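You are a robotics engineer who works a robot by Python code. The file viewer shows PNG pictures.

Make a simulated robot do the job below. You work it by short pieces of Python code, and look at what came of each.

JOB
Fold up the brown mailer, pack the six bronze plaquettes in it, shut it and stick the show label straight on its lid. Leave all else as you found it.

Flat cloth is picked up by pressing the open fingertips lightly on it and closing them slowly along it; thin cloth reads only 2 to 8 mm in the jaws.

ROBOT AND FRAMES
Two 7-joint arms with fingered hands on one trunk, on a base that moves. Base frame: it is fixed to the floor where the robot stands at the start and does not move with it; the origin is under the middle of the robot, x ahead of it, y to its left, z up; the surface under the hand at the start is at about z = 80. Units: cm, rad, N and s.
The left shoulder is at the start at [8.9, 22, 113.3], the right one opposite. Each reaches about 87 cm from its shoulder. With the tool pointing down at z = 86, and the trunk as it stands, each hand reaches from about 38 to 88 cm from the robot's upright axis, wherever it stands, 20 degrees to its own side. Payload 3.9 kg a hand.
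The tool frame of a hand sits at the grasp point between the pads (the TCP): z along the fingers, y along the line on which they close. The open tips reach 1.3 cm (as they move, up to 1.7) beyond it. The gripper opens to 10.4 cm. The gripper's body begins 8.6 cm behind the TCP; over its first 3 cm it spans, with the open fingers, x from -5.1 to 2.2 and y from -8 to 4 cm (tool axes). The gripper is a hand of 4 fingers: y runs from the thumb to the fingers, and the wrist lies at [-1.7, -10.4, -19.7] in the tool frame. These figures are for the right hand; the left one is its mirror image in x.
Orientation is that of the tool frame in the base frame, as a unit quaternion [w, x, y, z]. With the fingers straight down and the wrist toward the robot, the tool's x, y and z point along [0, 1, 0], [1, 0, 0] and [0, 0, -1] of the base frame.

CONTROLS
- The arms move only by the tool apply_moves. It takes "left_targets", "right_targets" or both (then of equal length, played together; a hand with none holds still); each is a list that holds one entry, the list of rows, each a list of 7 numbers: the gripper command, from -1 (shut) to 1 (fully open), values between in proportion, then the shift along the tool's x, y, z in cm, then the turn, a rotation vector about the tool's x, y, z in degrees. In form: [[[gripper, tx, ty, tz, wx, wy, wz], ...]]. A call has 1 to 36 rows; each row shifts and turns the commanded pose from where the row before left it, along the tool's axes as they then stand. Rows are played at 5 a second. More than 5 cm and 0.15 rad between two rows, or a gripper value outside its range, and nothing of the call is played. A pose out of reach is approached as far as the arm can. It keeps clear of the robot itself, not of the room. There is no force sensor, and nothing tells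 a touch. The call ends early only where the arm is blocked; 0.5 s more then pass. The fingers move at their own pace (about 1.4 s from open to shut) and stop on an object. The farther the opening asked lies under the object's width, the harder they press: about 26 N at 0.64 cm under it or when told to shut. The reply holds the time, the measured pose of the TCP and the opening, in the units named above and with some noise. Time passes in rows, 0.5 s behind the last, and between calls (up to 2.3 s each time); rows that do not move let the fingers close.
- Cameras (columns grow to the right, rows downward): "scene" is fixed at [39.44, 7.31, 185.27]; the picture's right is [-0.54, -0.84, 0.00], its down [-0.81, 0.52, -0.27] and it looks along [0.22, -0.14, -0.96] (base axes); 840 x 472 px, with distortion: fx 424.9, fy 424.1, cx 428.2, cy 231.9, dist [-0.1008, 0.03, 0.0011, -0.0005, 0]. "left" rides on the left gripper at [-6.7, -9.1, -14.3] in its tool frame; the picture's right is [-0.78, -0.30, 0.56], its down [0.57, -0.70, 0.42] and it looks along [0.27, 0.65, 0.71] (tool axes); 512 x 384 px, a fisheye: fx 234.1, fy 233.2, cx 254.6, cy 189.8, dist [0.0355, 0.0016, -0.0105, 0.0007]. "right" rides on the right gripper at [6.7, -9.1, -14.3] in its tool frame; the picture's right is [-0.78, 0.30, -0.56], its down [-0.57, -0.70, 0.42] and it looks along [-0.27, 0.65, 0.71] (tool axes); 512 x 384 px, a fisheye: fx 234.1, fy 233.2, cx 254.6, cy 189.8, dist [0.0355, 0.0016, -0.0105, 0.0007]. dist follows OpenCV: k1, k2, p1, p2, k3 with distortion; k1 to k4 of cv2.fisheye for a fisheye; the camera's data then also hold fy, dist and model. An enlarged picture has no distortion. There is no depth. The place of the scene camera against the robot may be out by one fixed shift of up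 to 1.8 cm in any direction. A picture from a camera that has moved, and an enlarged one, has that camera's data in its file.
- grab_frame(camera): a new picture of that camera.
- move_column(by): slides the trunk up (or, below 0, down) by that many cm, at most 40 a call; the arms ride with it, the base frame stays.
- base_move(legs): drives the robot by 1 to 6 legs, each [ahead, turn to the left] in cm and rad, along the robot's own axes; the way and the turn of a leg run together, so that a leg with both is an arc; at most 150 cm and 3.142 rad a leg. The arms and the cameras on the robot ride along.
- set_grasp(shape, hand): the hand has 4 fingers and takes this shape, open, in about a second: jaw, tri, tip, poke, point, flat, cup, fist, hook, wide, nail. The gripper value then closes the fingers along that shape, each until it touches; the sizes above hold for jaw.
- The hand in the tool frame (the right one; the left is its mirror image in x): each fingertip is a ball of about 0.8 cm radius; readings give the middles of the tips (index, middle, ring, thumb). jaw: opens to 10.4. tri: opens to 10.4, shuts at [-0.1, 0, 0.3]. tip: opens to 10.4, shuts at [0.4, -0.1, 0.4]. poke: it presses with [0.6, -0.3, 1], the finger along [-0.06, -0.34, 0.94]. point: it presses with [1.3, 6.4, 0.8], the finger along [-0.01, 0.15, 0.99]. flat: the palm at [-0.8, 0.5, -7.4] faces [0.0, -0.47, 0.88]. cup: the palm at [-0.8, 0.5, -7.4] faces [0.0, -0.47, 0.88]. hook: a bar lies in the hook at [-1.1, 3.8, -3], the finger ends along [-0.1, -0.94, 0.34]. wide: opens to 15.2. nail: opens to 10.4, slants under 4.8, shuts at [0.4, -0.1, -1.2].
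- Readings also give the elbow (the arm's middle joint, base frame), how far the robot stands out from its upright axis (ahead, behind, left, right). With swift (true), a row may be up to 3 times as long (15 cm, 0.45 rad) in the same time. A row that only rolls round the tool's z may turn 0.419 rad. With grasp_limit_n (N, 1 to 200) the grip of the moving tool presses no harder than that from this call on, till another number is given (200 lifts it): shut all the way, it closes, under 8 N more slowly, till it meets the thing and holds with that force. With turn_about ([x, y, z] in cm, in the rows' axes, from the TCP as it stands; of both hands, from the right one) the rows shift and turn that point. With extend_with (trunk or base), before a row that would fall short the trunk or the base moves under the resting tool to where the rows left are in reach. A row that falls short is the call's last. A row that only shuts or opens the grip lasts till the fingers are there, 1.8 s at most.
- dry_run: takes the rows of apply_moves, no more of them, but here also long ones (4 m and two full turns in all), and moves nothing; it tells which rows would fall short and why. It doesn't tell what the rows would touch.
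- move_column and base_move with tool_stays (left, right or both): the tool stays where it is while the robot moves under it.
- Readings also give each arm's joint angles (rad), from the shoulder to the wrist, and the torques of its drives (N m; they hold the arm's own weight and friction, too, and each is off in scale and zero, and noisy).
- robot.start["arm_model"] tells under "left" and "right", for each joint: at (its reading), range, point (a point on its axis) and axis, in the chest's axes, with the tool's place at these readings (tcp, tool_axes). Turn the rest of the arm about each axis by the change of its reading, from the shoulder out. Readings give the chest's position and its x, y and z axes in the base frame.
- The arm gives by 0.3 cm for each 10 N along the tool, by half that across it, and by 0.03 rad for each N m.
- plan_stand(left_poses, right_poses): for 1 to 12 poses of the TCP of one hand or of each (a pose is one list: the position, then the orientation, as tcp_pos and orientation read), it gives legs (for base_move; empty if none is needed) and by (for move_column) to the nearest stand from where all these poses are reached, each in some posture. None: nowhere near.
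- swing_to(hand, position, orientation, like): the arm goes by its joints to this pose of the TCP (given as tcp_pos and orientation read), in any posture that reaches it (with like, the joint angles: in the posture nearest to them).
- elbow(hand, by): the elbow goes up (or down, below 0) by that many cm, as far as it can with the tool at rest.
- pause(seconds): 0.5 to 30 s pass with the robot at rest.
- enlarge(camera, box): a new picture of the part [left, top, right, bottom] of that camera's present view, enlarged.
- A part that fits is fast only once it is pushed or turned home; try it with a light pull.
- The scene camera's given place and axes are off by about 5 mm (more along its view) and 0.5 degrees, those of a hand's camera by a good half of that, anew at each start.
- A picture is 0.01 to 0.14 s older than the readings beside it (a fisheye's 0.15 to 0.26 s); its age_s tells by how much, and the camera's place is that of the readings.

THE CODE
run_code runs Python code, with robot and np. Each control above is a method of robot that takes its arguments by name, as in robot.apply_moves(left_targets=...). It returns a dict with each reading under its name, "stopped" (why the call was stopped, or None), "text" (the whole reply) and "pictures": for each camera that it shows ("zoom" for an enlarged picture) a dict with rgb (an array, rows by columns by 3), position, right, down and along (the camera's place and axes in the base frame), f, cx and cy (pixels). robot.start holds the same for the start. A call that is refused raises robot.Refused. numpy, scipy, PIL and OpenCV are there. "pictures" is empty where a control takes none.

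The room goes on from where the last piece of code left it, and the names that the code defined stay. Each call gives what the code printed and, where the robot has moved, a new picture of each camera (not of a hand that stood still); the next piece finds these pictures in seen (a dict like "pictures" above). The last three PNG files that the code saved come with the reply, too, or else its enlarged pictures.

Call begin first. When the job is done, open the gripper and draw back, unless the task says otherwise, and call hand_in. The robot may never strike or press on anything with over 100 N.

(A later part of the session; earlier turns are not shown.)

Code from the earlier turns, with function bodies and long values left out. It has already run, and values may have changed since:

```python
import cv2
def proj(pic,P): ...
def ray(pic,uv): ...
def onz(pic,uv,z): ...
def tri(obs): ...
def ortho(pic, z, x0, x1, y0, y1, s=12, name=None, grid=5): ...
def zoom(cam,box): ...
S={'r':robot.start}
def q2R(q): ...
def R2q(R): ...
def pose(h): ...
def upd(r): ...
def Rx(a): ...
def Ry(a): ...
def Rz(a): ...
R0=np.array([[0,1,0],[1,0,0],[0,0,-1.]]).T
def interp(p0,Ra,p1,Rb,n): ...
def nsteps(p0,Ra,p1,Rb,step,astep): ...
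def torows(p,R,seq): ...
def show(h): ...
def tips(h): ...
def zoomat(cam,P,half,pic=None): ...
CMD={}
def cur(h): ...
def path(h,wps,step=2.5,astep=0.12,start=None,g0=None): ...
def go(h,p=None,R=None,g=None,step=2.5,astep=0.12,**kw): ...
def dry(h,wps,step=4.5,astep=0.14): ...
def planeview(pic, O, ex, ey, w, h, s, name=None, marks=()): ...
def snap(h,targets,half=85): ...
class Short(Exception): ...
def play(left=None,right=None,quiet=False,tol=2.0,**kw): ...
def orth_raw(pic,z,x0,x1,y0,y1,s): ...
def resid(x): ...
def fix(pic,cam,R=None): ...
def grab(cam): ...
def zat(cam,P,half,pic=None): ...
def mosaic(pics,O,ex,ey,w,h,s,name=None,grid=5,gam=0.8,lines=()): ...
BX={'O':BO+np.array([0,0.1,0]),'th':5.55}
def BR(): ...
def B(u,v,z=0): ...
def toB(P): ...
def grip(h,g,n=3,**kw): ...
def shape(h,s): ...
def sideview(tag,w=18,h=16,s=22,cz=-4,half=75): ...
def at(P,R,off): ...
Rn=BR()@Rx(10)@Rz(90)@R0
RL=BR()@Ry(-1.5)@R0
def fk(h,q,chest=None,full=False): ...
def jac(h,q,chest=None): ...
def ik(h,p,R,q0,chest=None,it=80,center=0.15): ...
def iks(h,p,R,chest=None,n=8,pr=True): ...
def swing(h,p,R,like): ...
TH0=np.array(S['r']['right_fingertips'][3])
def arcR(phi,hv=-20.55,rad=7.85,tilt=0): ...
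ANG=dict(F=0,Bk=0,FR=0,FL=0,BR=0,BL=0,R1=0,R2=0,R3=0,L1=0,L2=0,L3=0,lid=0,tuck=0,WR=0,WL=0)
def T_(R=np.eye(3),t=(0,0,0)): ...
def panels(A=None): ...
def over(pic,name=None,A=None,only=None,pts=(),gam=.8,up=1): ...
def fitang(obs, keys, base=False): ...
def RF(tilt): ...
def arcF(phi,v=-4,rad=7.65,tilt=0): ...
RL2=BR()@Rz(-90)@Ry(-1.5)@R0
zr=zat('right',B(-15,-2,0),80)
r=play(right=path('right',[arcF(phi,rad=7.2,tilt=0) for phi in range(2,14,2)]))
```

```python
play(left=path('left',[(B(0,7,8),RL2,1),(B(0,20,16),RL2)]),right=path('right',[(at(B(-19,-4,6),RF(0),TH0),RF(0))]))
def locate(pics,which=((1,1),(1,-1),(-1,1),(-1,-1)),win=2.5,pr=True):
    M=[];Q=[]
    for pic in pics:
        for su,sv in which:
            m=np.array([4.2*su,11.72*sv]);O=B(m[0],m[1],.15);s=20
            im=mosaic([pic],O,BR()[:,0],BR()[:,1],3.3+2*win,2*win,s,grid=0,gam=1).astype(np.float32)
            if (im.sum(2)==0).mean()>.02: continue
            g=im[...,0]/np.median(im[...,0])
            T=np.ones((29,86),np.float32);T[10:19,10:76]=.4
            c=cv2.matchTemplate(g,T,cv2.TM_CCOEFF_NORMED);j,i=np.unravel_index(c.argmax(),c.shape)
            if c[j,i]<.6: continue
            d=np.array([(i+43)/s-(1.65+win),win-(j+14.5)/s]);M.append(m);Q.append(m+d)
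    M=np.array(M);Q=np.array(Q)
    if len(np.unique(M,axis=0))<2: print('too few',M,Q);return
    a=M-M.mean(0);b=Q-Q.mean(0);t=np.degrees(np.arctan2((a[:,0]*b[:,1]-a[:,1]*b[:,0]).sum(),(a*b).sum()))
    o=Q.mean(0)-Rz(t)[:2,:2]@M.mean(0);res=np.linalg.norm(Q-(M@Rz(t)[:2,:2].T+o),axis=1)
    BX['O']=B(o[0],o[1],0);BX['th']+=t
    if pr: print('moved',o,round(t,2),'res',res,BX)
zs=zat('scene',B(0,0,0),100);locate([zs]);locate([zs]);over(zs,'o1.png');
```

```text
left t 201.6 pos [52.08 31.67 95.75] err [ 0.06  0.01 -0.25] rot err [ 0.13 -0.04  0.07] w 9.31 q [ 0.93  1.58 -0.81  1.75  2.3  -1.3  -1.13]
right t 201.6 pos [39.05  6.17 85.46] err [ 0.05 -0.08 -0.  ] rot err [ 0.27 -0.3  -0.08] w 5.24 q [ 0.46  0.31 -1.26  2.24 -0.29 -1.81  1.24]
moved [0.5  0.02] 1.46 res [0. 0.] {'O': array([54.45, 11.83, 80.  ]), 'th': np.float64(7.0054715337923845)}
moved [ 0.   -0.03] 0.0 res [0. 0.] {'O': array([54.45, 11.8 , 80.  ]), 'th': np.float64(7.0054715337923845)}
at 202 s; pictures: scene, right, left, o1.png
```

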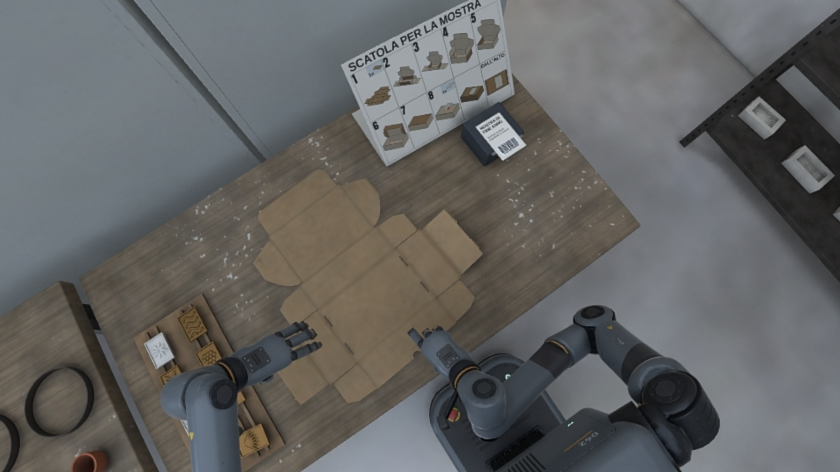

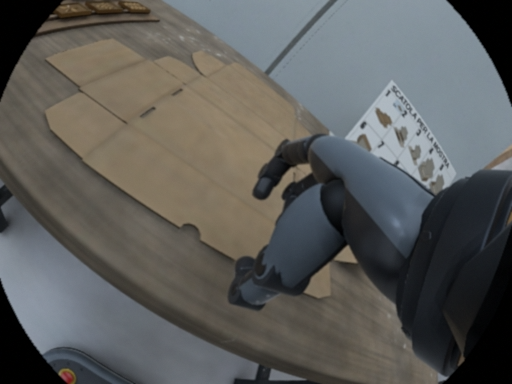

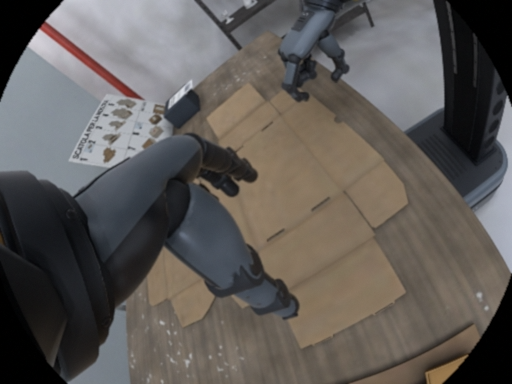

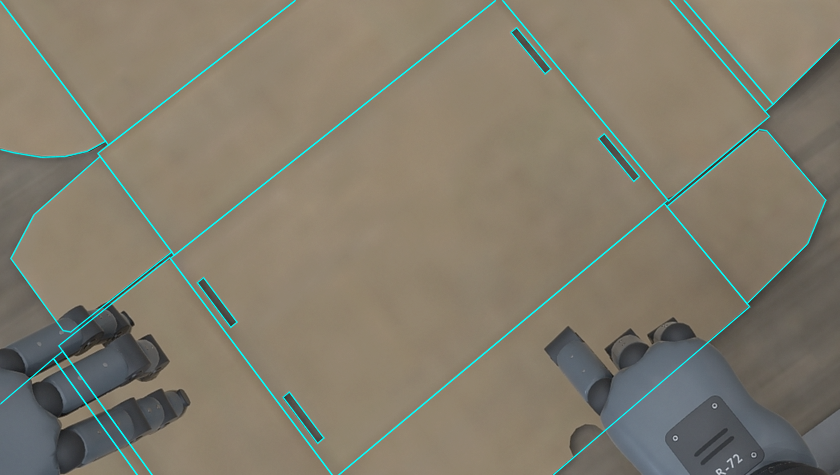

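```python
print(S['r']['left_fingertips'])
pr=grab('right')
z=zat('right',B(-15.8,5,0),45,pr)
z=zat('right',B(-15,-16,0),45,pr)
z=zat('right',B(-10,25,0),45,pr)
print(onz(grab('scene'),[[300,470],[640,227]],80))
```

```text
[[-1.2, 5.93, 0.25], [1.13, 5.99, 0.41], [3.5, 5.9, -0.04], [-0.06, -6.07, 0.1]]
[[ 31.32  46.45  80.  ]
 [ 34.39 -56.2   80.  ]]
at 205 s; pictures: 297_zoom.png, 298_zoom.png, 299_zoom.png
```

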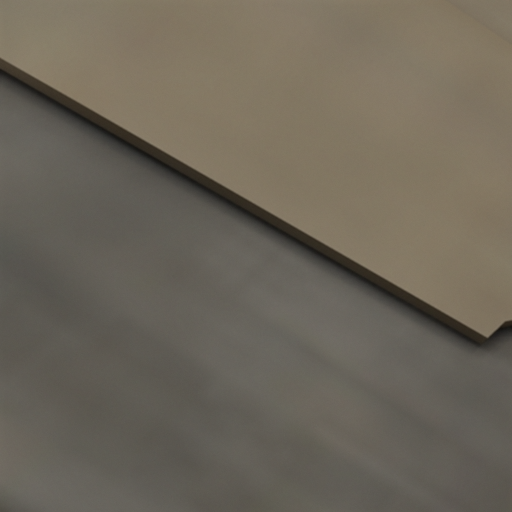

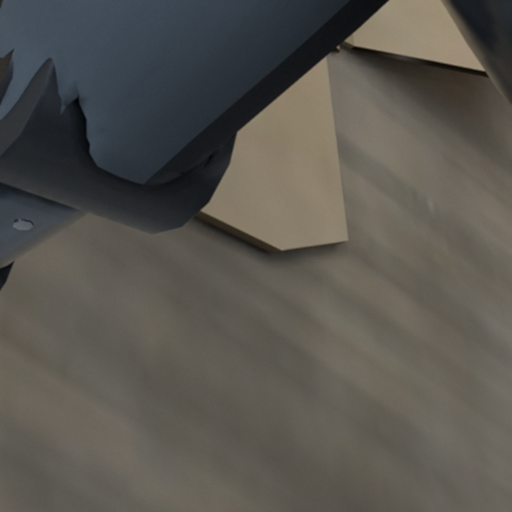

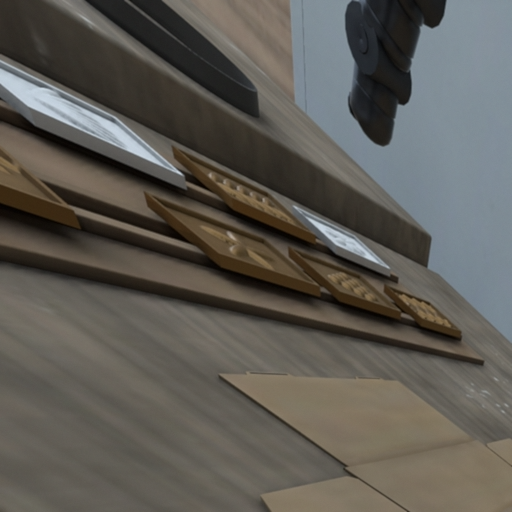

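```python
def base(legs,**kw):
    r=upd(robot.base_move(legs=legs,**kw));CMD.clear()
    print('base',r['robot x, y, heading'],r['stopped'],[l for l in r['text'].split('\n') if 'bump' in l or 'short' in l]);return r
def column(by,**kw):
    r=upd(robot.move_column(by=by,**kw));CMD.clear();print('column',r['chest position'],r['stopped']);return r
play(right=path('right',[([48,-22,100],Rz(30)@R0)]),left=path('left',[([62,22,97],Rz(-20)@R0)]))
base([[-10,0]])
RL=BR()@Ry(-1.5)@R0
go('left',B(5,2,4),RL)
go('left',B(5,2,1.0),step=.6);print(toB(tips('left')))
p,R=cur('left')
O1=np.array([43.5,6,80]);th1=2.0
p1=O1+Rz(th1)@np.array([5,2,1.0]);R1=Rz(th1-BX['th'])@R
dry('left',[(p1,R1)])
go('left',p1,R1,step=.6)
BX['O']=O1.astype(float);BX['th']=th1
go('left',B(5,2,6));go('left',B(5,22,16),Rz(-45)@R0)
zs=zat('scene',B(0,0,0),100);locate([zs],win=4);locate([zs]);
```

```text
left t 210.4 pos [62.07 21.99 97.  ] err [ 0.07 -0.01  0.  ] rot err [-0.23  0.12  0.05] w 9.31 q [ 1.15  1.4  -1.07  1.99  1.29 -0.97  0.61]
right t 210.4 pos [ 48.05 -21.98  99.85] err [ 0.05  0.02 -0.15] rot err [ 0.4  -0.23 -0.  ] w 5.24 q [ 0.41  0.45  0.09  2.38  0.81 -2.01  0.12]
base [-10.3, 0.07, 0.002] None []
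left t 214.3 pos [59.05 14.33 84.18] err [-0.12 -0.07  0.18] rot err [ 0.25 -0.27 -0.19] w 9.31 q [ 1.09  0.88 -1.26  1.63  0.69 -1.12  1.3 ]
left t 215.8 pos [59.11 14.33 81.4 ] err [-0.06 -0.07  0.4 ] rot err [ 0.33 -0.18 -0.19] w 9.31 q [ 1.06  0.85 -1.28  1.58  0.64 -1.08  1.31]
[[10.87  0.72  1.32]
 [10.94  3.05  1.18]
 [10.84  5.42  1.64]
 [-1.13  1.9   1.12]]
left every row is in reach
left fingertips at the last pose, as now bent (base frame): [[54.2, 7.2, 81.1], [54.3, 9.5, 80.9], [54.1, 11.9, 81.3], [42.2, 8.0, 80.8]]
left t 220.6 pos [48.41  8.15 81.43] err [-0.02 -0.02  0.43] rot err [-0.19  0.04  0.1 ] w 8.91 q [ 0.99  0.92 -1.31  1.97  0.5  -1.25  1.49]
left t 221.6 pos [48.29  8.1  86.02] err [-0.14 -0.07  0.02] rot err [-0.18 -0.45  0.1 ] w 9.87 q [ 1.05  0.96 -1.26  2.05  0.6  -1.31  1.47]
left t 223.9 pos [47.53 28.19 96.07] err [-0.2   0.03  0.07] rot err [ 0.09 -0.21 -0.23] w 9.5 q [ 1.1   1.61 -1.04  1.95  1.87 -0.88 -0.23]
too few [[ 4.2  11.72]] [[ 1.9  14.95]]
too few [] []
at 224 s; pictures: scene, right, left, 310_zoom.png
```

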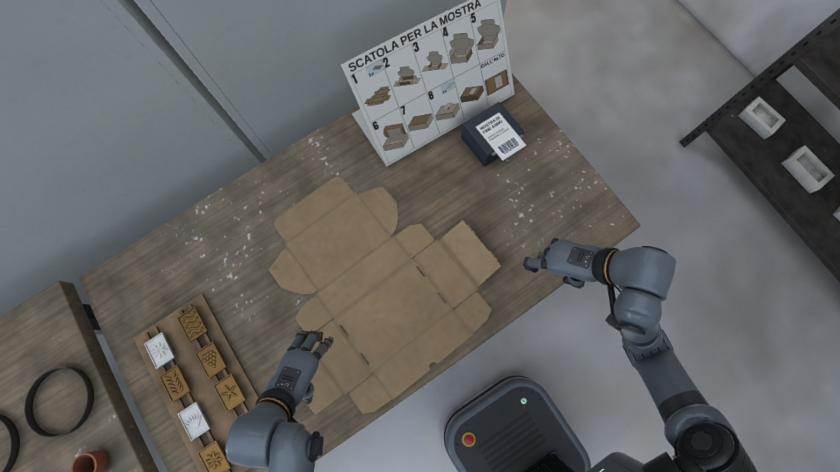

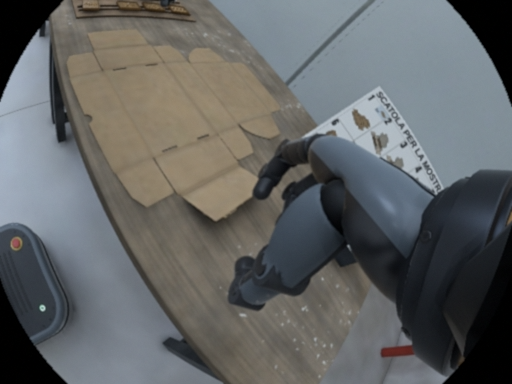

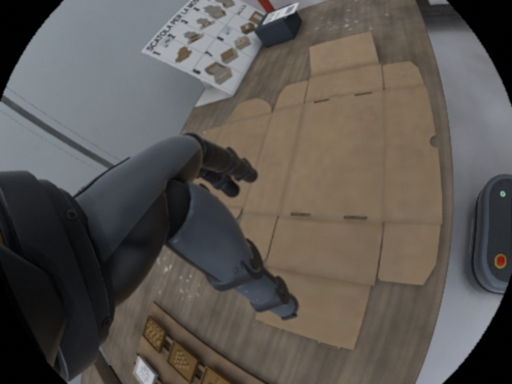

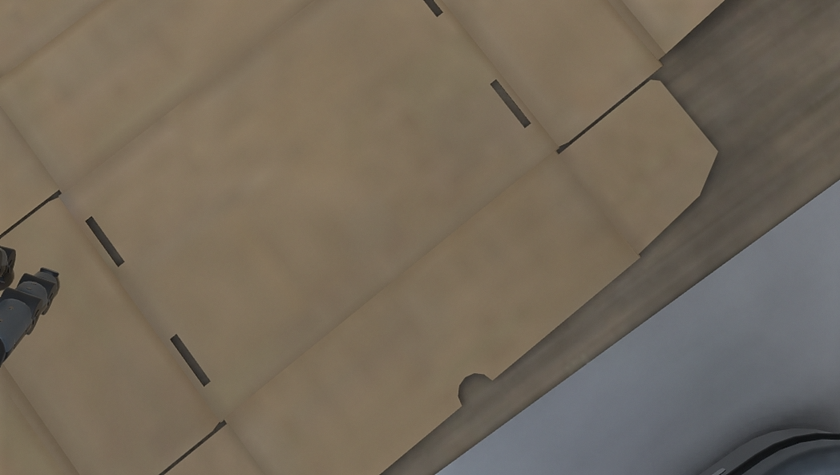

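```python
Q=onz(zs,[[510,103],[105,241],[190,360]],80.15);print(Q)
BX['O']=np.r_[(Q[0]+Q[1])[:2]/2,80];d=Q[1]-Q[2];BX['th']=np.degrees(np.arctan2(d[1],d[0]))
zs=zat('scene',B(0,0,0),100);locate([zs]);locate([zs])
shape('left','flat');grip('left',1);print(S['r']['left_fingertips'])
FT=np.array(S['r']['left_fingertips'][1])
RP=BR()@Ry(5)@R0
go('left',at(B(6,1,5),RP,FT),RP)
for z in [1.4,1.1,.8,.5,.2]:
    r=go('left',at(B(6,1,z),RP,FT),step=.8,quiet=True);print(z,toB(tips('left'))[:3,2],pose('left')[0]-cur('left')[0],np.array(r['left_joint torques']))
```

```text
[[47.23 -2.36 80.15]
 [53.19 21.78 80.15]
 [44.83 20.97 80.15]]
moved [-0.    0.03] 0.22 res [0.02 0.02] {'O': array([50.21,  9.74, 80.  ]), 'th': np.float64(5.778560309439716)}
moved [0. 0.] 0.04 res [0.02 0.02] {'O': array([50.21,  9.74, 80.  ]), 'th': np.float64(5.817300741505332)}
[[-1.58, 9.37, -2.03], [1.05, 10.56, -1.94], [3.87, 9.7, -2.34], [-4.09, 5.53, -4.66]]
left t 231.4 pos [45.39  9.25 84.08] err [-0.16  0.04  0.09] rot err [ 0.1  -0.29 -0.14] w 0.01 q [ 1.06  1.   -1.3   2.09  0.71 -1.35  1.53]
1.4 [1.75 1.47 1.85] [-0.03 -0.09 -0.04] [15.18  7.88  9.49  4.   -1.06 -0.09  0.33]
1.1 [1.38 1.11 1.5 ] [-0.19 -0.05 -0.1 ] [15.22  7.18  9.06  3.76 -1.12  0.06  0.31]
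0.8 [1.29 1.05 1.41] [-0.08 -0.    0.05] [15.32  7.08  8.86  3.36 -0.89 -0.02  0.26]
0.5 [1.32 0.93 1.27] [-0.03 -0.    0.14] [13.88  7.44  8.01  3.73 -0.66 -0.04  0.31]
0.2 [1.44 0.9  1.24] [-0.05 -0.02  0.34] [12.73  6.94  7.19  3.29 -0.33  0.    0.29]
at 235 s; pictures: scene, left, 313_zoom.png
```

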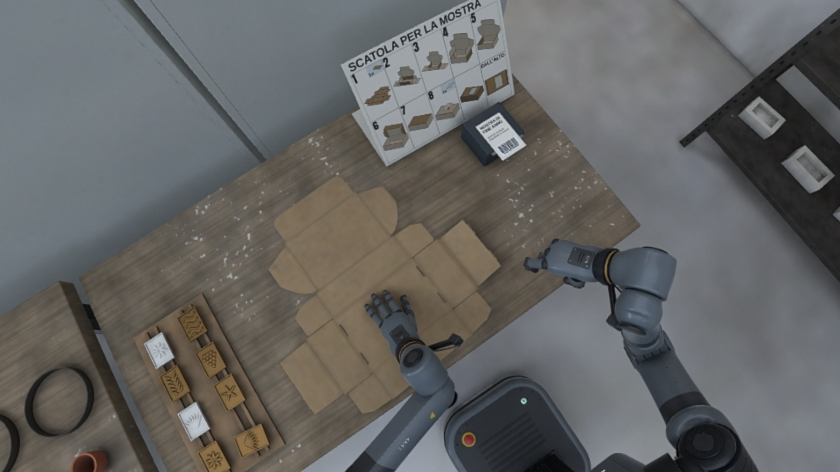

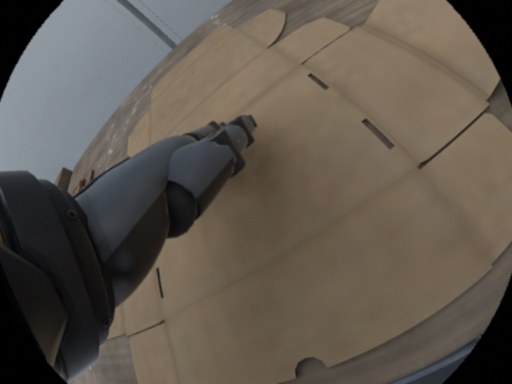

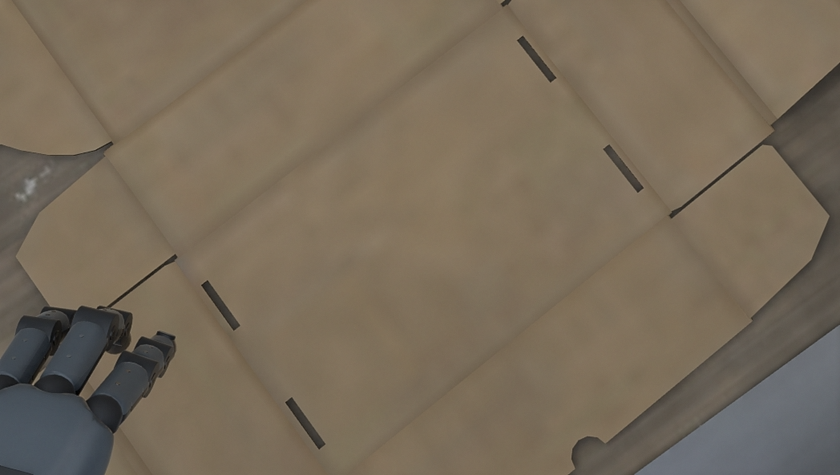

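```python
p,R=cur('left')
d=np.array([42.5,6.5,80])-BX['O']
go('left',p+d,step=.6)
BX['O']=BX['O']+d
pl=grab('left');locate([pl],which=((1,-1),(-1,-1)))
go('left',cur('left')[0]+[0,0,4]);go('left',[46,28,95],Rz(-40)@R0)
zs=zat('scene',B(0,0,0),100);locate([zs],win=3);locate([zs]);
```

```text
left t 238.6 pos [37.88  6.03 79.55] err [0.04 0.05 0.36] rot err [ 0.34 -1.74 -0.15] w 9.6 q [ 0.95  0.93 -1.42  2.23  0.47 -1.45  1.72]
too few [[  4.2  -11.72]] [[  3.65 -11.04]]
left t 239.6 pos [37.59  6.09 83.12] err [-0.25  0.11 -0.07] rot err [ 0.09 -0.13 -0.31] w 9.6 q [ 0.99  0.96 -1.34  2.29  0.58 -1.51  1.69]
left t 242.3 pos [45.83 28.15 94.95] err [-0.17  0.15 -0.05] rot err [ 0.04 -0.36 -0.1 ] w 9.6 q [ 1.06  1.68 -1.06  2.07  1.76 -0.79 -0.06]
moved [2.5  1.17] 0.08 res [0.05 0.05] {'O': array([44.87,  7.92, 80.  ]), 'th': np.float64(5.894635656772903)}
moved [1.12 0.  ] 0.36 res [0. 0.] {'O': array([45.99,  8.04, 80.  ]), 'th': np.float64(6.2584219457306824)}
at 242 s; pictures: scene, left, 328_zoom.png
```

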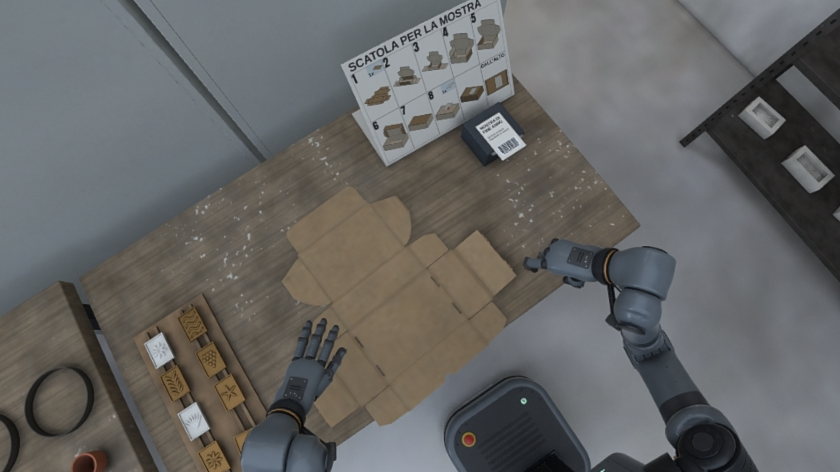

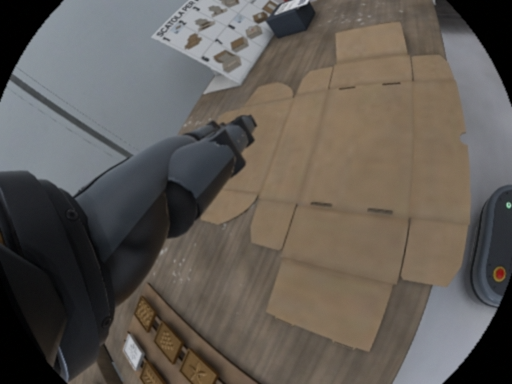

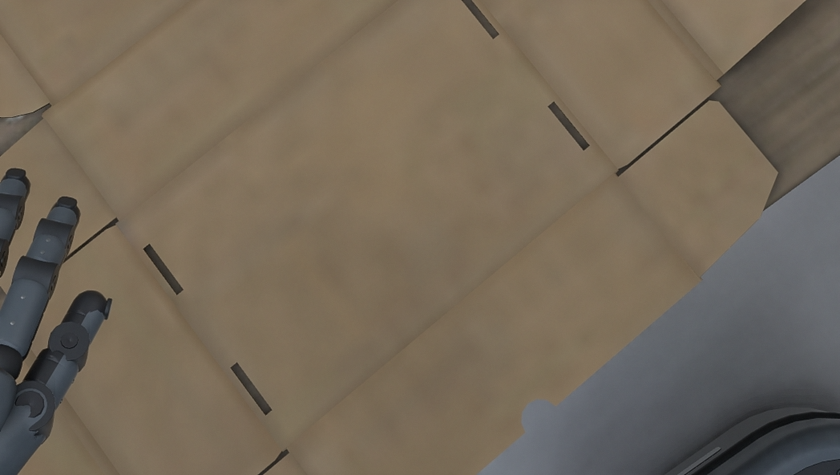

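```python
RH=BR()@Rz(-80)@Ry(12)@R0
play(left=path('left',[(at(B(3,5,5),RH,FT),RH)]))
go('left',at(B(3,5,0.1),RH,FT),step=.8)
go('left',cur('left')[0]+[-4,0,0],step=.6)
BX['O']=B(-2,0,0)
zs=zat('scene',B(0,0,0),100);locate([zs],win=2.5);locate([zs]);over(zs,'o1.png')
print(toB(tips('left')))
RT=RF(-15)
dry('right',[(B(-18,-12,12),RF(0)),(at(B(-19,-3,3),RT,TH0),RT),(at(B(-19,-3,-1.1),RT,TH0),RT),(at(B(-14.5,-3,-1.1),RT,TH0),RT)])
```

```text
left t 244.0 pos [44.34 23.36 85.32] err [-0.07  0.02  0.02] rot err [ 0.32 -0.14 -0.2 ] w 9.6 q [ 1.09  1.36 -1.18  1.9   1.79 -1.03 -0.6 ]
left t 245.9 pos [44.36 23.57 80.71] err [-0.05  0.23  0.31] rot err [-0.74 -0.9   0.08] w 9.6 q [ 1.02  1.31 -1.2   1.86  1.74 -0.95 -0.63]
left t 247.8 pos [40.52 23.31 80.78] err [ 0.11 -0.03  0.38] rot err [-1.05 -1.11  0.52] w 9.6 q [ 0.97  1.42 -1.22  2.03  1.7  -0.87 -0.56]
moved [0.72 0.15] 0.87 res [0.01 0.01] {'O': array([44.7 ,  8.05, 80.  ]), 'th': np.float64(7.132143805344746)}
moved [ 0.02 -0.03] -0.11 res [0.01 0.01] {'O': array([44.73,  8.03, 80.  ]), 'th': np.float64(7.023908631724229)}
[[-2.37  5.63  1.48]
 [ 0.63  5.26  0.76]
 [ 3.19  6.52  1.33]
 [-5.32  8.78  4.28]]
right right hand would fall short: row 2, 3, 4, 5, 7, 8, 9 (row 2: joint 4, 6 at its end (1 is at the shoulder); short by 3.1 cm and 0.07 rad; another posture of the arm reaches the last pose; with extend_with the robot looks for a place from which the rows are in reach)
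right fingertips at the last pose, as now bent (base frame): [[36.8, 4.9, 81.5], [32.2, 2.2, 83.3], [31.8, 0.2, 83.9], [30.8, 3.2, 78.8]]
at 248 s; pictures: scene, left, o1.png
```

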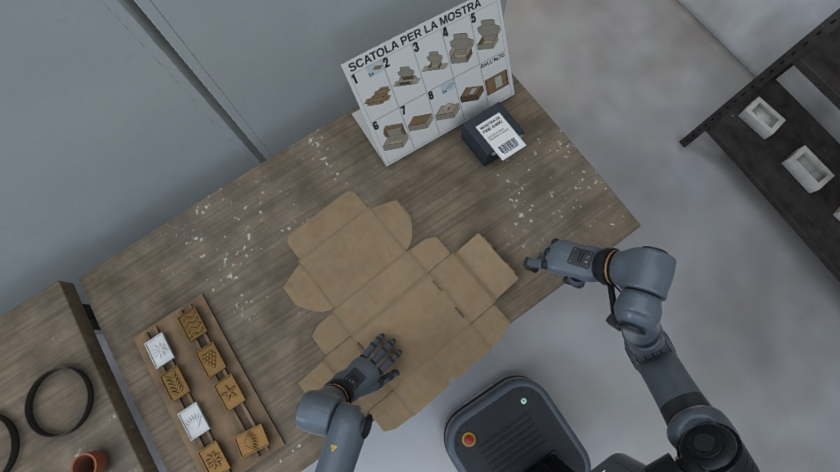

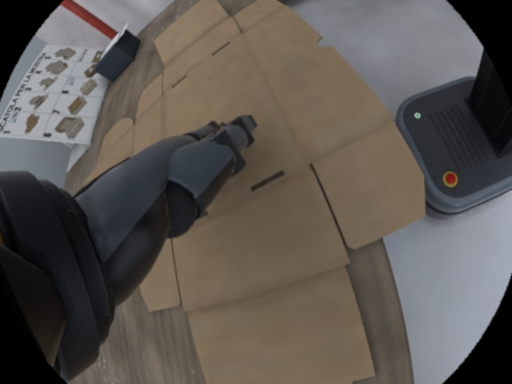

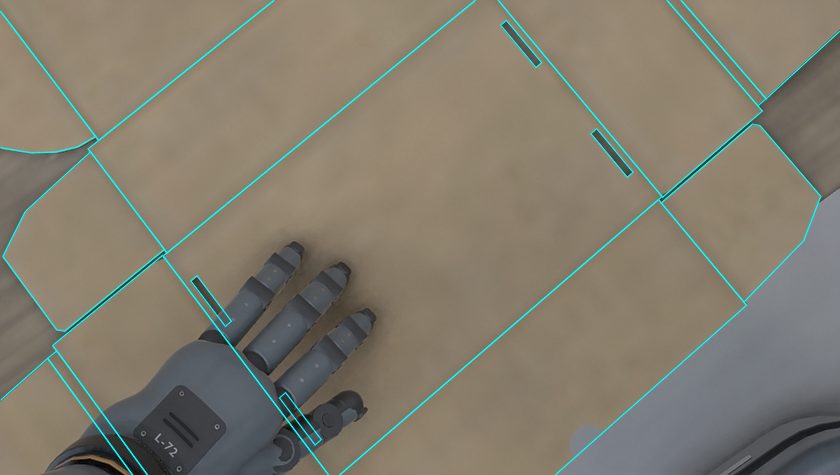

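```python
go('left',at(B(0.6,5,3),RH,FT))
go('left',at(B(3,4,3),RH,FT))
base([[-6,0]],tool_stays='left')
show('left');show('right')
iks('right',at(B(-19,-3,-1.1),RT,TH0),RT);iks('right',B(-18,-12,10),RF(0))
dry('right',[(B(-18,-12,10),RF(0)),(at(B(-19,-3,3),RT,TH0),RT),(at(B(-19,-3,-1.1),RT,TH0),RT),(at(B(-14.5,-3,-1.1),RT,TH0),RT)])
```

```text
left t 248.7 pos [40.54 23.38 83.39] err [-0.16  0.31  0.09] rot err [ 0.08 -0.19 -0.1 ] w 9.6 q [ 1.01  1.44 -1.19  2.05  1.73 -0.95 -0.54]
left t 249.6 pos [43.17 22.38 83.23] err [-0.04  0.01 -0.07] rot err [ 0.18 -0.06 -0.09] w 9.6 q [ 1.04  1.35 -1.18  1.94  1.73 -0.98 -0.56]
base [-16.03, -0.1, 0.005] None []
left t 251.5 pos [43.24 22.56 83.23] x [0.96 0.28 0.  ] y [ 0.27 -0.94 -0.21] z [-0.06  0.2  -0.98] w 9.6 q [1.107, 1.173, -1.189, 1.665, 1.766, -1.056, -0.661] elb [11.71, 43.89, 111.67]
right t 251.5 pos [ 32.29 -21.82  99.87] x [-0.5   0.87  0.  ] y [0.87 0.5  0.01] z [ 0.    0.01 -1.  ] w 5.24 q [0.394, 0.443, 0.082, 2.388, 0.803, -2.002, 0.119] elb [5.51, -34.04, 89.85]
right [ 0.04  0.3  -1.05  2.01 -0.74 -1.17  1.1 ] margin 0.50 elbow [ -6.03 -28.55  84.39]
right [-0.65 -0.36 -0.56  2.18  2.73  0.64  3.  ] margin 0.00 elbow [-21.27  -9.63  89.38]
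right [ 1.95  0.26 -2.11  2.04 -2.6   1.39 -0.62] margin 0.26 elbow [ 20.38 -15.12 123.01]
right [ 0.12  0.28 -0.76  2.43 -0.25 -1.68  0.65] margin 0.08 elbow [ -3.12 -28.2   84.72]
right [ 1.63  1.17 -1.58  2.39 -2.36  1.24 -1.47] margin 0.13 elbow [ 14.05 -40.67 121.87]
right every row is in reach
right fingertips at the last pose, as now bent (base frame): [[36.6, 4.9, 81.5], [32.0, 2.3, 83.3], [31.6, 0.3, 83.9], [30.7, 3.3, 78.7]]
at 252 s; pictures: scene, right, left
```

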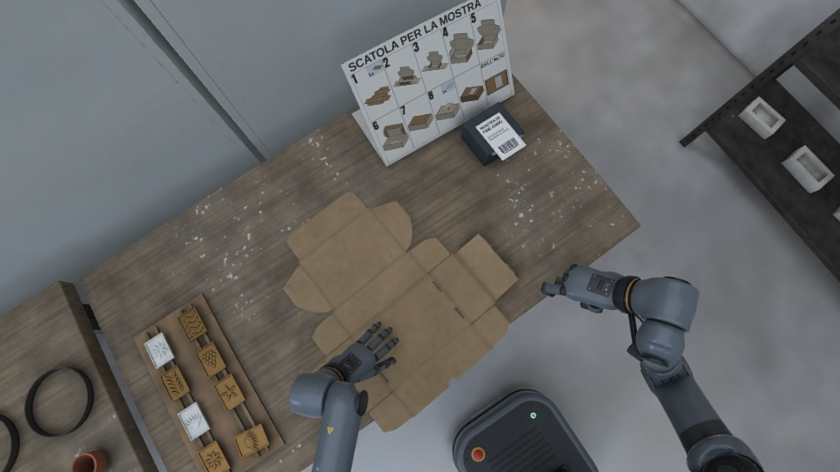

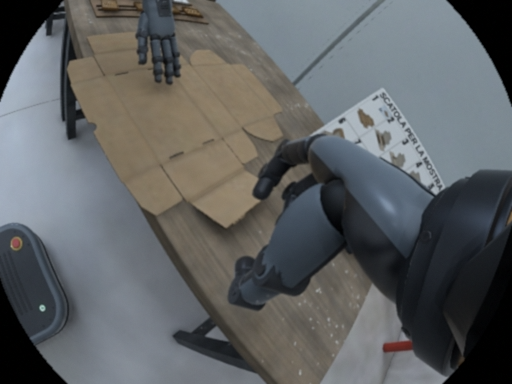

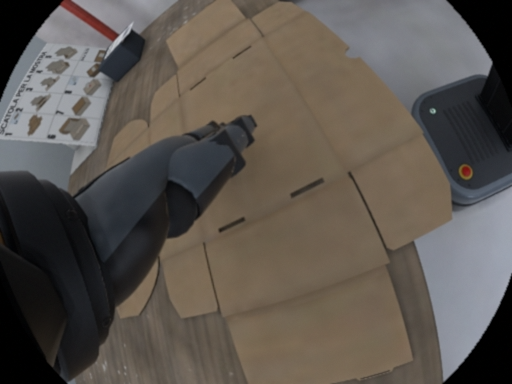

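```python
go('left',at(B(3,4,-0.3),RH,FT),step=.8);print(toB(tips('left')))
play(right=path('right',[(B(-18,-12,10),RF(0)),(at(B(-19,-3,3),RT,TH0),RT)]))
play(right=path('right',[(at(B(-18.5,-3,-1.2),RT,TH0),RT),(at(B(-14.6,-3,-1.2),RT,TH0),RT)],1))
def pushF(phi,r=6.5,v=-3):
    R=RF(-15+min(20,phi*.3));a=np.radians(phi)
    return at(B(-8-r*np.cos(a)-.88*np.sin(a),v,.1+r*np.sin(a)-.88*np.cos(a)),R,TH0),R
r=play(right=path('right',[pushF(a) for a in range(0,61,6)]))
over(grab('left'),'o1.png',dict(F=60),only=['F','FL','FR','floor'],up=2);
```

```text
left t 253.0 pos [43.12 22.31 80.47] err [-0.09 -0.06  0.47] rot err [-1.49 -1.03  0.02] w 9.6 q [ 1.06  1.15 -1.19  1.64  1.75 -0.99 -0.69]
[[ 0.01  4.33  1.21]
 [ 3.02  3.56  0.83]
 [ 5.57  5.17  1.06]
 [-2.92  7.5   4.  ]]
right t 256.7 pos [29.9   3.08 83.35] err [ 0.08 -0.06 -0.06] rot err [-0.08  0.05 -0.32] w 5.24 q [ 0.05  0.25 -1.02  2.09 -0.7  -1.26  0.98]
right t 259.0 pos [34.27  3.65 79.22] err [ 0.08 -0.02  0.01] rot err [-0.02  0.12 -0.21] w 5.24 q [ 0.12  0.24 -0.96  1.9  -0.66 -1.13  1.06]
right t 261.6 pos [36.63  3.85 84.47] err [-0.08 -0.13 -0.1 ] rot err [-0.04 -0.07  0.36] w 5.23 q [ 0.46  0.21 -0.87  1.93 -0.11 -1.55  0.91]
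at 262 s; pictures: scene, right, left, o1.png
```

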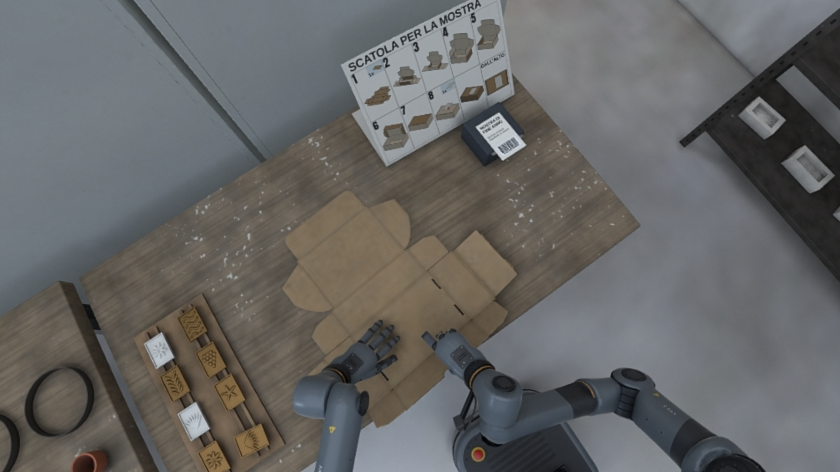

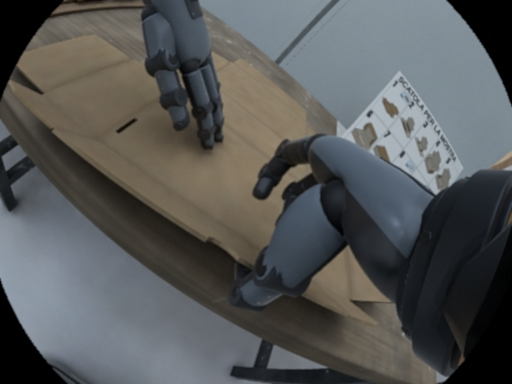

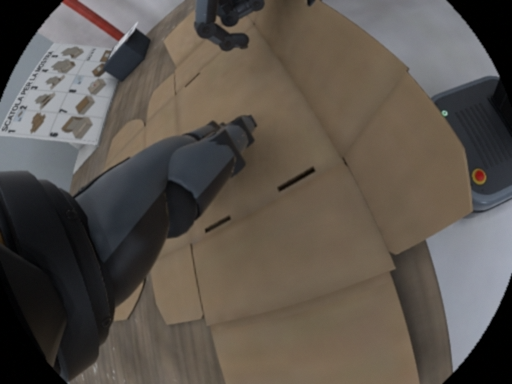

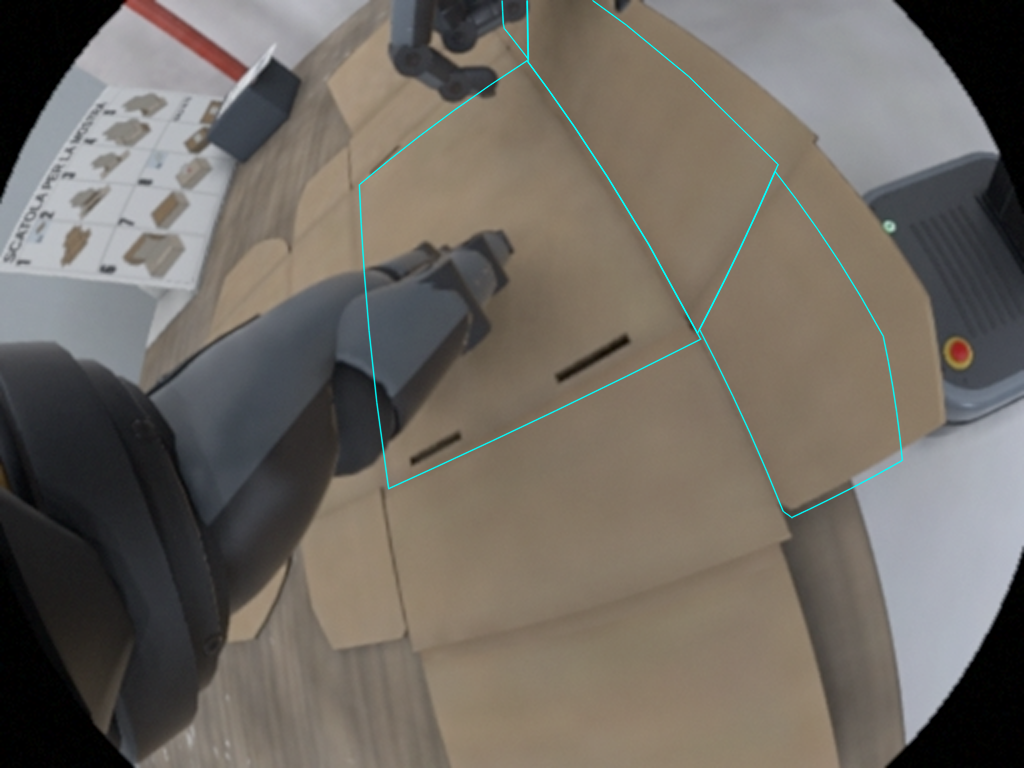

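```python
play(right=path('right',[pushF(50,6.2),pushF(40,6.0),pushF(28,5.5),pushF(28,5.5,2.3)],1.5),quiet=True)
pl=grab('left');z1=zat('left',B(-11,14,3),110,pl)
r=play(right=path('right',[pushF(a,6.4,2.3) for a in list(range(36,108,6))+[108]]))
print(np.array(r['right_joint torques']))
pl=grab('left');z2=zat('left',B(-8,14,4),110,pl)
over(z1,'o1.png',dict(F=30),only=['F','FL','floor','slotL0']);over(z2,'o2.png',dict(F=108),only=['F','FL','floor','slotL0']);
```

```text
right t 266.5 pos [40.97 10.01 85.71] err [-0.18  0.14  0.1 ] rot err [-0.05 -0.12 -0.05] w 5.24 q [ 0.79  0.2  -0.97  1.68  0.13 -1.52  1.1 ]
[17.11 -1.58  7.99  4.89 -1.97  0.98  0.22]
at 267 s; pictures: scene, right, o1.png, o2.png
```

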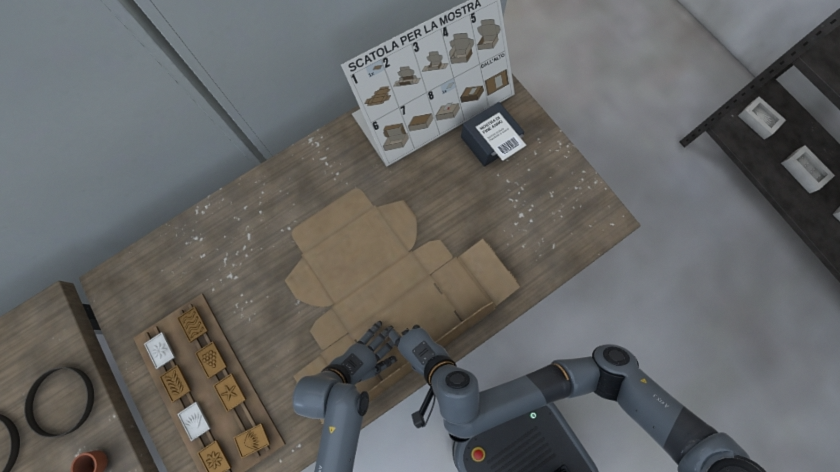

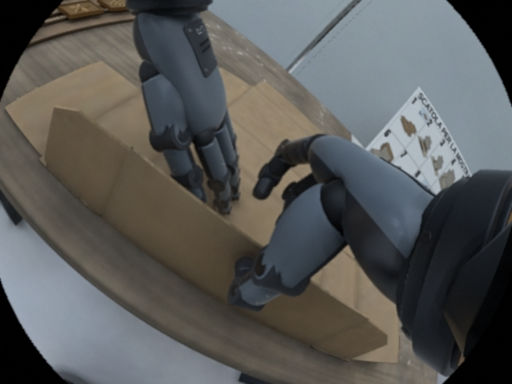

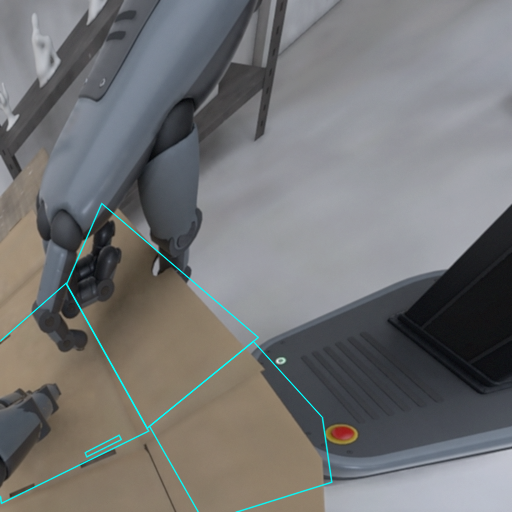

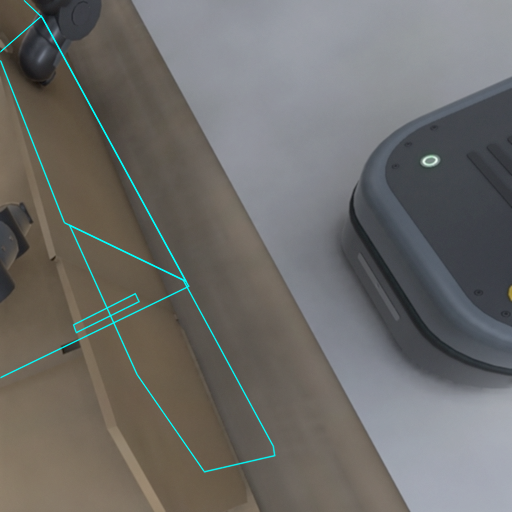

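```python
p,R=cur('right')
play(right=path('right',[(p+BR()@[-3,0,0],R),(p+BR()@[-3,0,7],R),(B(-6,-28,16),Rz(45)@R0)],2))
robot.pause(seconds=2)
zs=zat('scene',B(0,0,0),100);locate([zs],win=3);locate([zs]);over(zs,'o1.png',dict(F=90))
pr=grab('right');zr=zat('right',B(-8,-8,4),90,pr);over(zr,'o2.png',dict(F=90));
```

```text
right t 271.4 pos [ 42.4  -20.47  95.97] err [ 0.2   0.03 -0.03] rot err [ 0.06 -0.15 -0.18] w 5.24 q [ 0.56  0.85 -0.22  1.97  1.18 -1.49 -0.05]
too few [[ -4.2  -11.72]] [[ -4.85 -10.85]]
too few [[ -4.2  -11.72]] [[ -4.85 -10.85]]
at 273 s; pictures: scene, right, o1.png, o2.png
```

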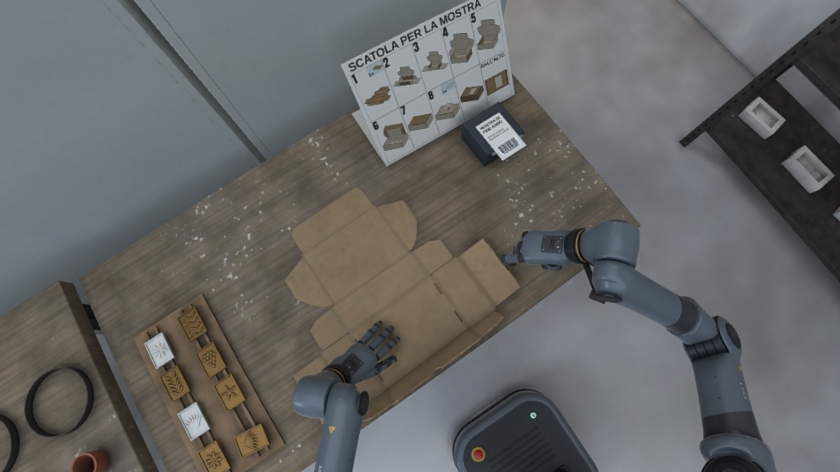

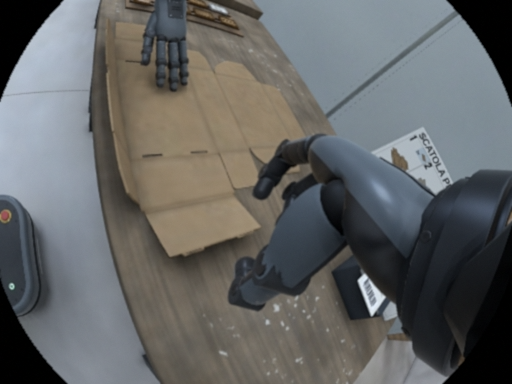

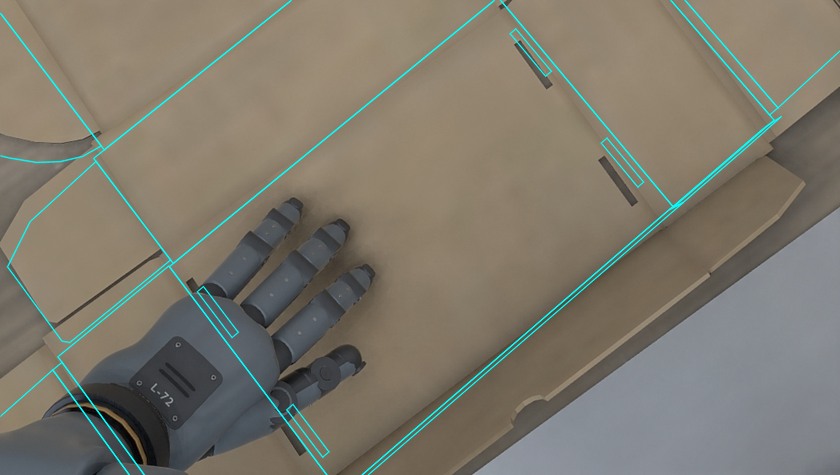

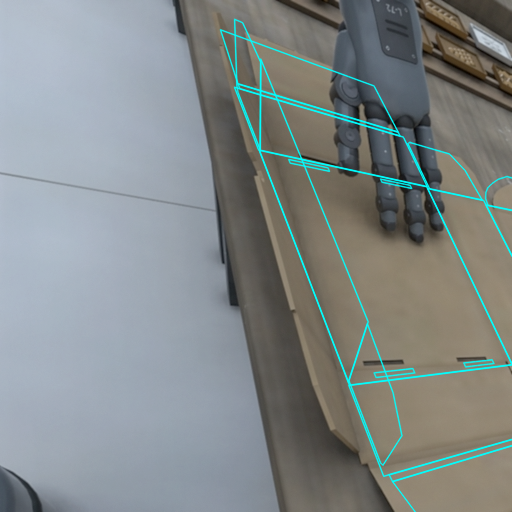

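```python
fitang([(zs,(534,64),'floor',(4.2,-11.72)),(zs,(618,181),'floor',(-4.2,-11.72)),(zr,(383,362),'floor',(-4.2,-11.72)),(zr,(475,358),'floor',(4.2,-11.72)),(zr,(318,162),'floor',(-4.2,11.72)),(zs,(710,275),'F',(7.78,12.07)),(zr,(293,309),'F',(7.78,12.07)),(zs,(513,419),'F',(7.78,-1.1))],['F'],base=True)
locate([zs,zr,grab('left')],win=1.2)
fitang([(zs,(710,275),'F',(7.78,12.07)),(zr,(293,309),'F',(7.78,12.07))],['F'])
over(z2,'o1.png',dict(F=108),only=['F','FL','floor','slotL0']);
fitang([(z2,(53,260),'F',(7.78,-12.07))],['F']);ANG['F']=65
```

```text
{'F': 66.4} res [0.1  0.09 0.2  0.36 0.08 0.13 0.11 0.27] {'O': array([44.84,  8.63, 80.  ]), 'th': np.float64(3.228998148278058)}
moved [ 0.   -0.06] 0.11 res [0.11 0.09 0.23 0.32 0.25 0.17 0.48 0.08 0.36] {'O': array([44.84,  8.57, 80.  ]), 'th': np.float64(3.3348608491827982)}
{'F': 65.8} res [0.11 0.2 ] 
{'F': 106.3} res [0.15]
at 273 s; pictures: o1.png
```

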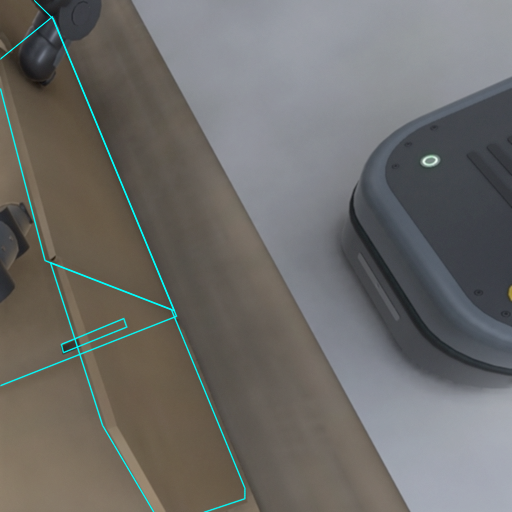

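```python
def hand_to(h,P,R,off,**kw): return go(h,at(P,R,off),R,**kw)
RH=BR()@Rz(-85)@Ry(12)@R0
p,R=cur('left');go('left',p+[0,0,2.5],quiet=True)
hand_to('left',B(5.3,2,2.5),RH,FT,quiet=True);hand_to('left',B(5.3,2,-0.5),RH,FT,step=.8);print(toB(tips('left')))
def pushF(phi,r=6.5,v=2.3):
    R=RF(-15+min(20,phi*.3)+max(0,phi-100)*.4);a=np.radians(phi)
    return at(B(-8-r*np.cos(a)-.88*np.sin(a),v,.1+r*np.sin(a)-.88*np.cos(a)),R,TH0),R
p,R=pushF(55)
play(right=path('right',[(p+[0,0,8],R)],3)+path('right',[(p,R)],1.5,start=(p+[0,0,8],R)))
r=play(right=path('right',[pushF(a) for a in list(range(60,108,6))+[108]]))
z2=zat('left',B(-8,14,4),110)
print(np.array(r['right_joint torques']))
for k in range(3): r=robot.pause(seconds=7);print(np.array(r['right_joint torques']))
play(right=path('right',[pushF(a) for a in range(102,53,-8)]))
z3=zat('left',B(-8,14,4),110)
over(z2,'o1.png',dict(F=108),only=['F','FL','floor','slotL0']);over(z3,'o2.png',dict(F=66),only=['F','FL','floor','slotL0']);
```

```text
left t 276.2 pos [47.38 21.24 80.41] err [-0.04 -0.1   0.61] rot err [-1.59 -0.78  0.13] w 9.6 q [ 1.11  0.95 -1.16  1.35  1.81 -1.12 -0.94]
[[ 2.41  2.49  1.17]
 [ 5.32  1.52  0.78]
 [ 8.01  2.93  1.01]
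 [-0.28  5.88  3.97]]
right t 280.1 pos [35.97 10.2  84.25] err [ 0.12 -0.12 -0.04] rot err [-0.18  0.14  0.07] w 5.24 q [ 0.74  0.24 -1.12  1.81  0.01 -1.61  1.29]
right t 282.4 pos [41.28 10.66 85.54] err [-0.08  0.02  0.03] rot err [ 0.11 -0.14  0.23] w 5.23 q [ 0.9   0.22 -1.04  1.62  0.26 -1.55  1.22]
[17.68  0.64  8.84  4.2  -2.07  0.73  0.16]
[16.29  0.37  8.12  3.55 -1.57  0.28  0.01]
[16.29 -0.49  7.89  3.89 -1.46  0.45  0.05]
[16.76 -0.42  8.14  3.66 -1.62  0.31  0.05]
right t 305.3 pos [35.89 10.23 84.22] err [ 0.12 -0.08 -0.01] rot err [-0.35 -0.06  0.13] w 5.22 q [ 0.79  0.28 -1.17  1.83  0.06 -1.61  1.35]
at 305 s; pictures: scene, right, left, o1.png, o2.png
```

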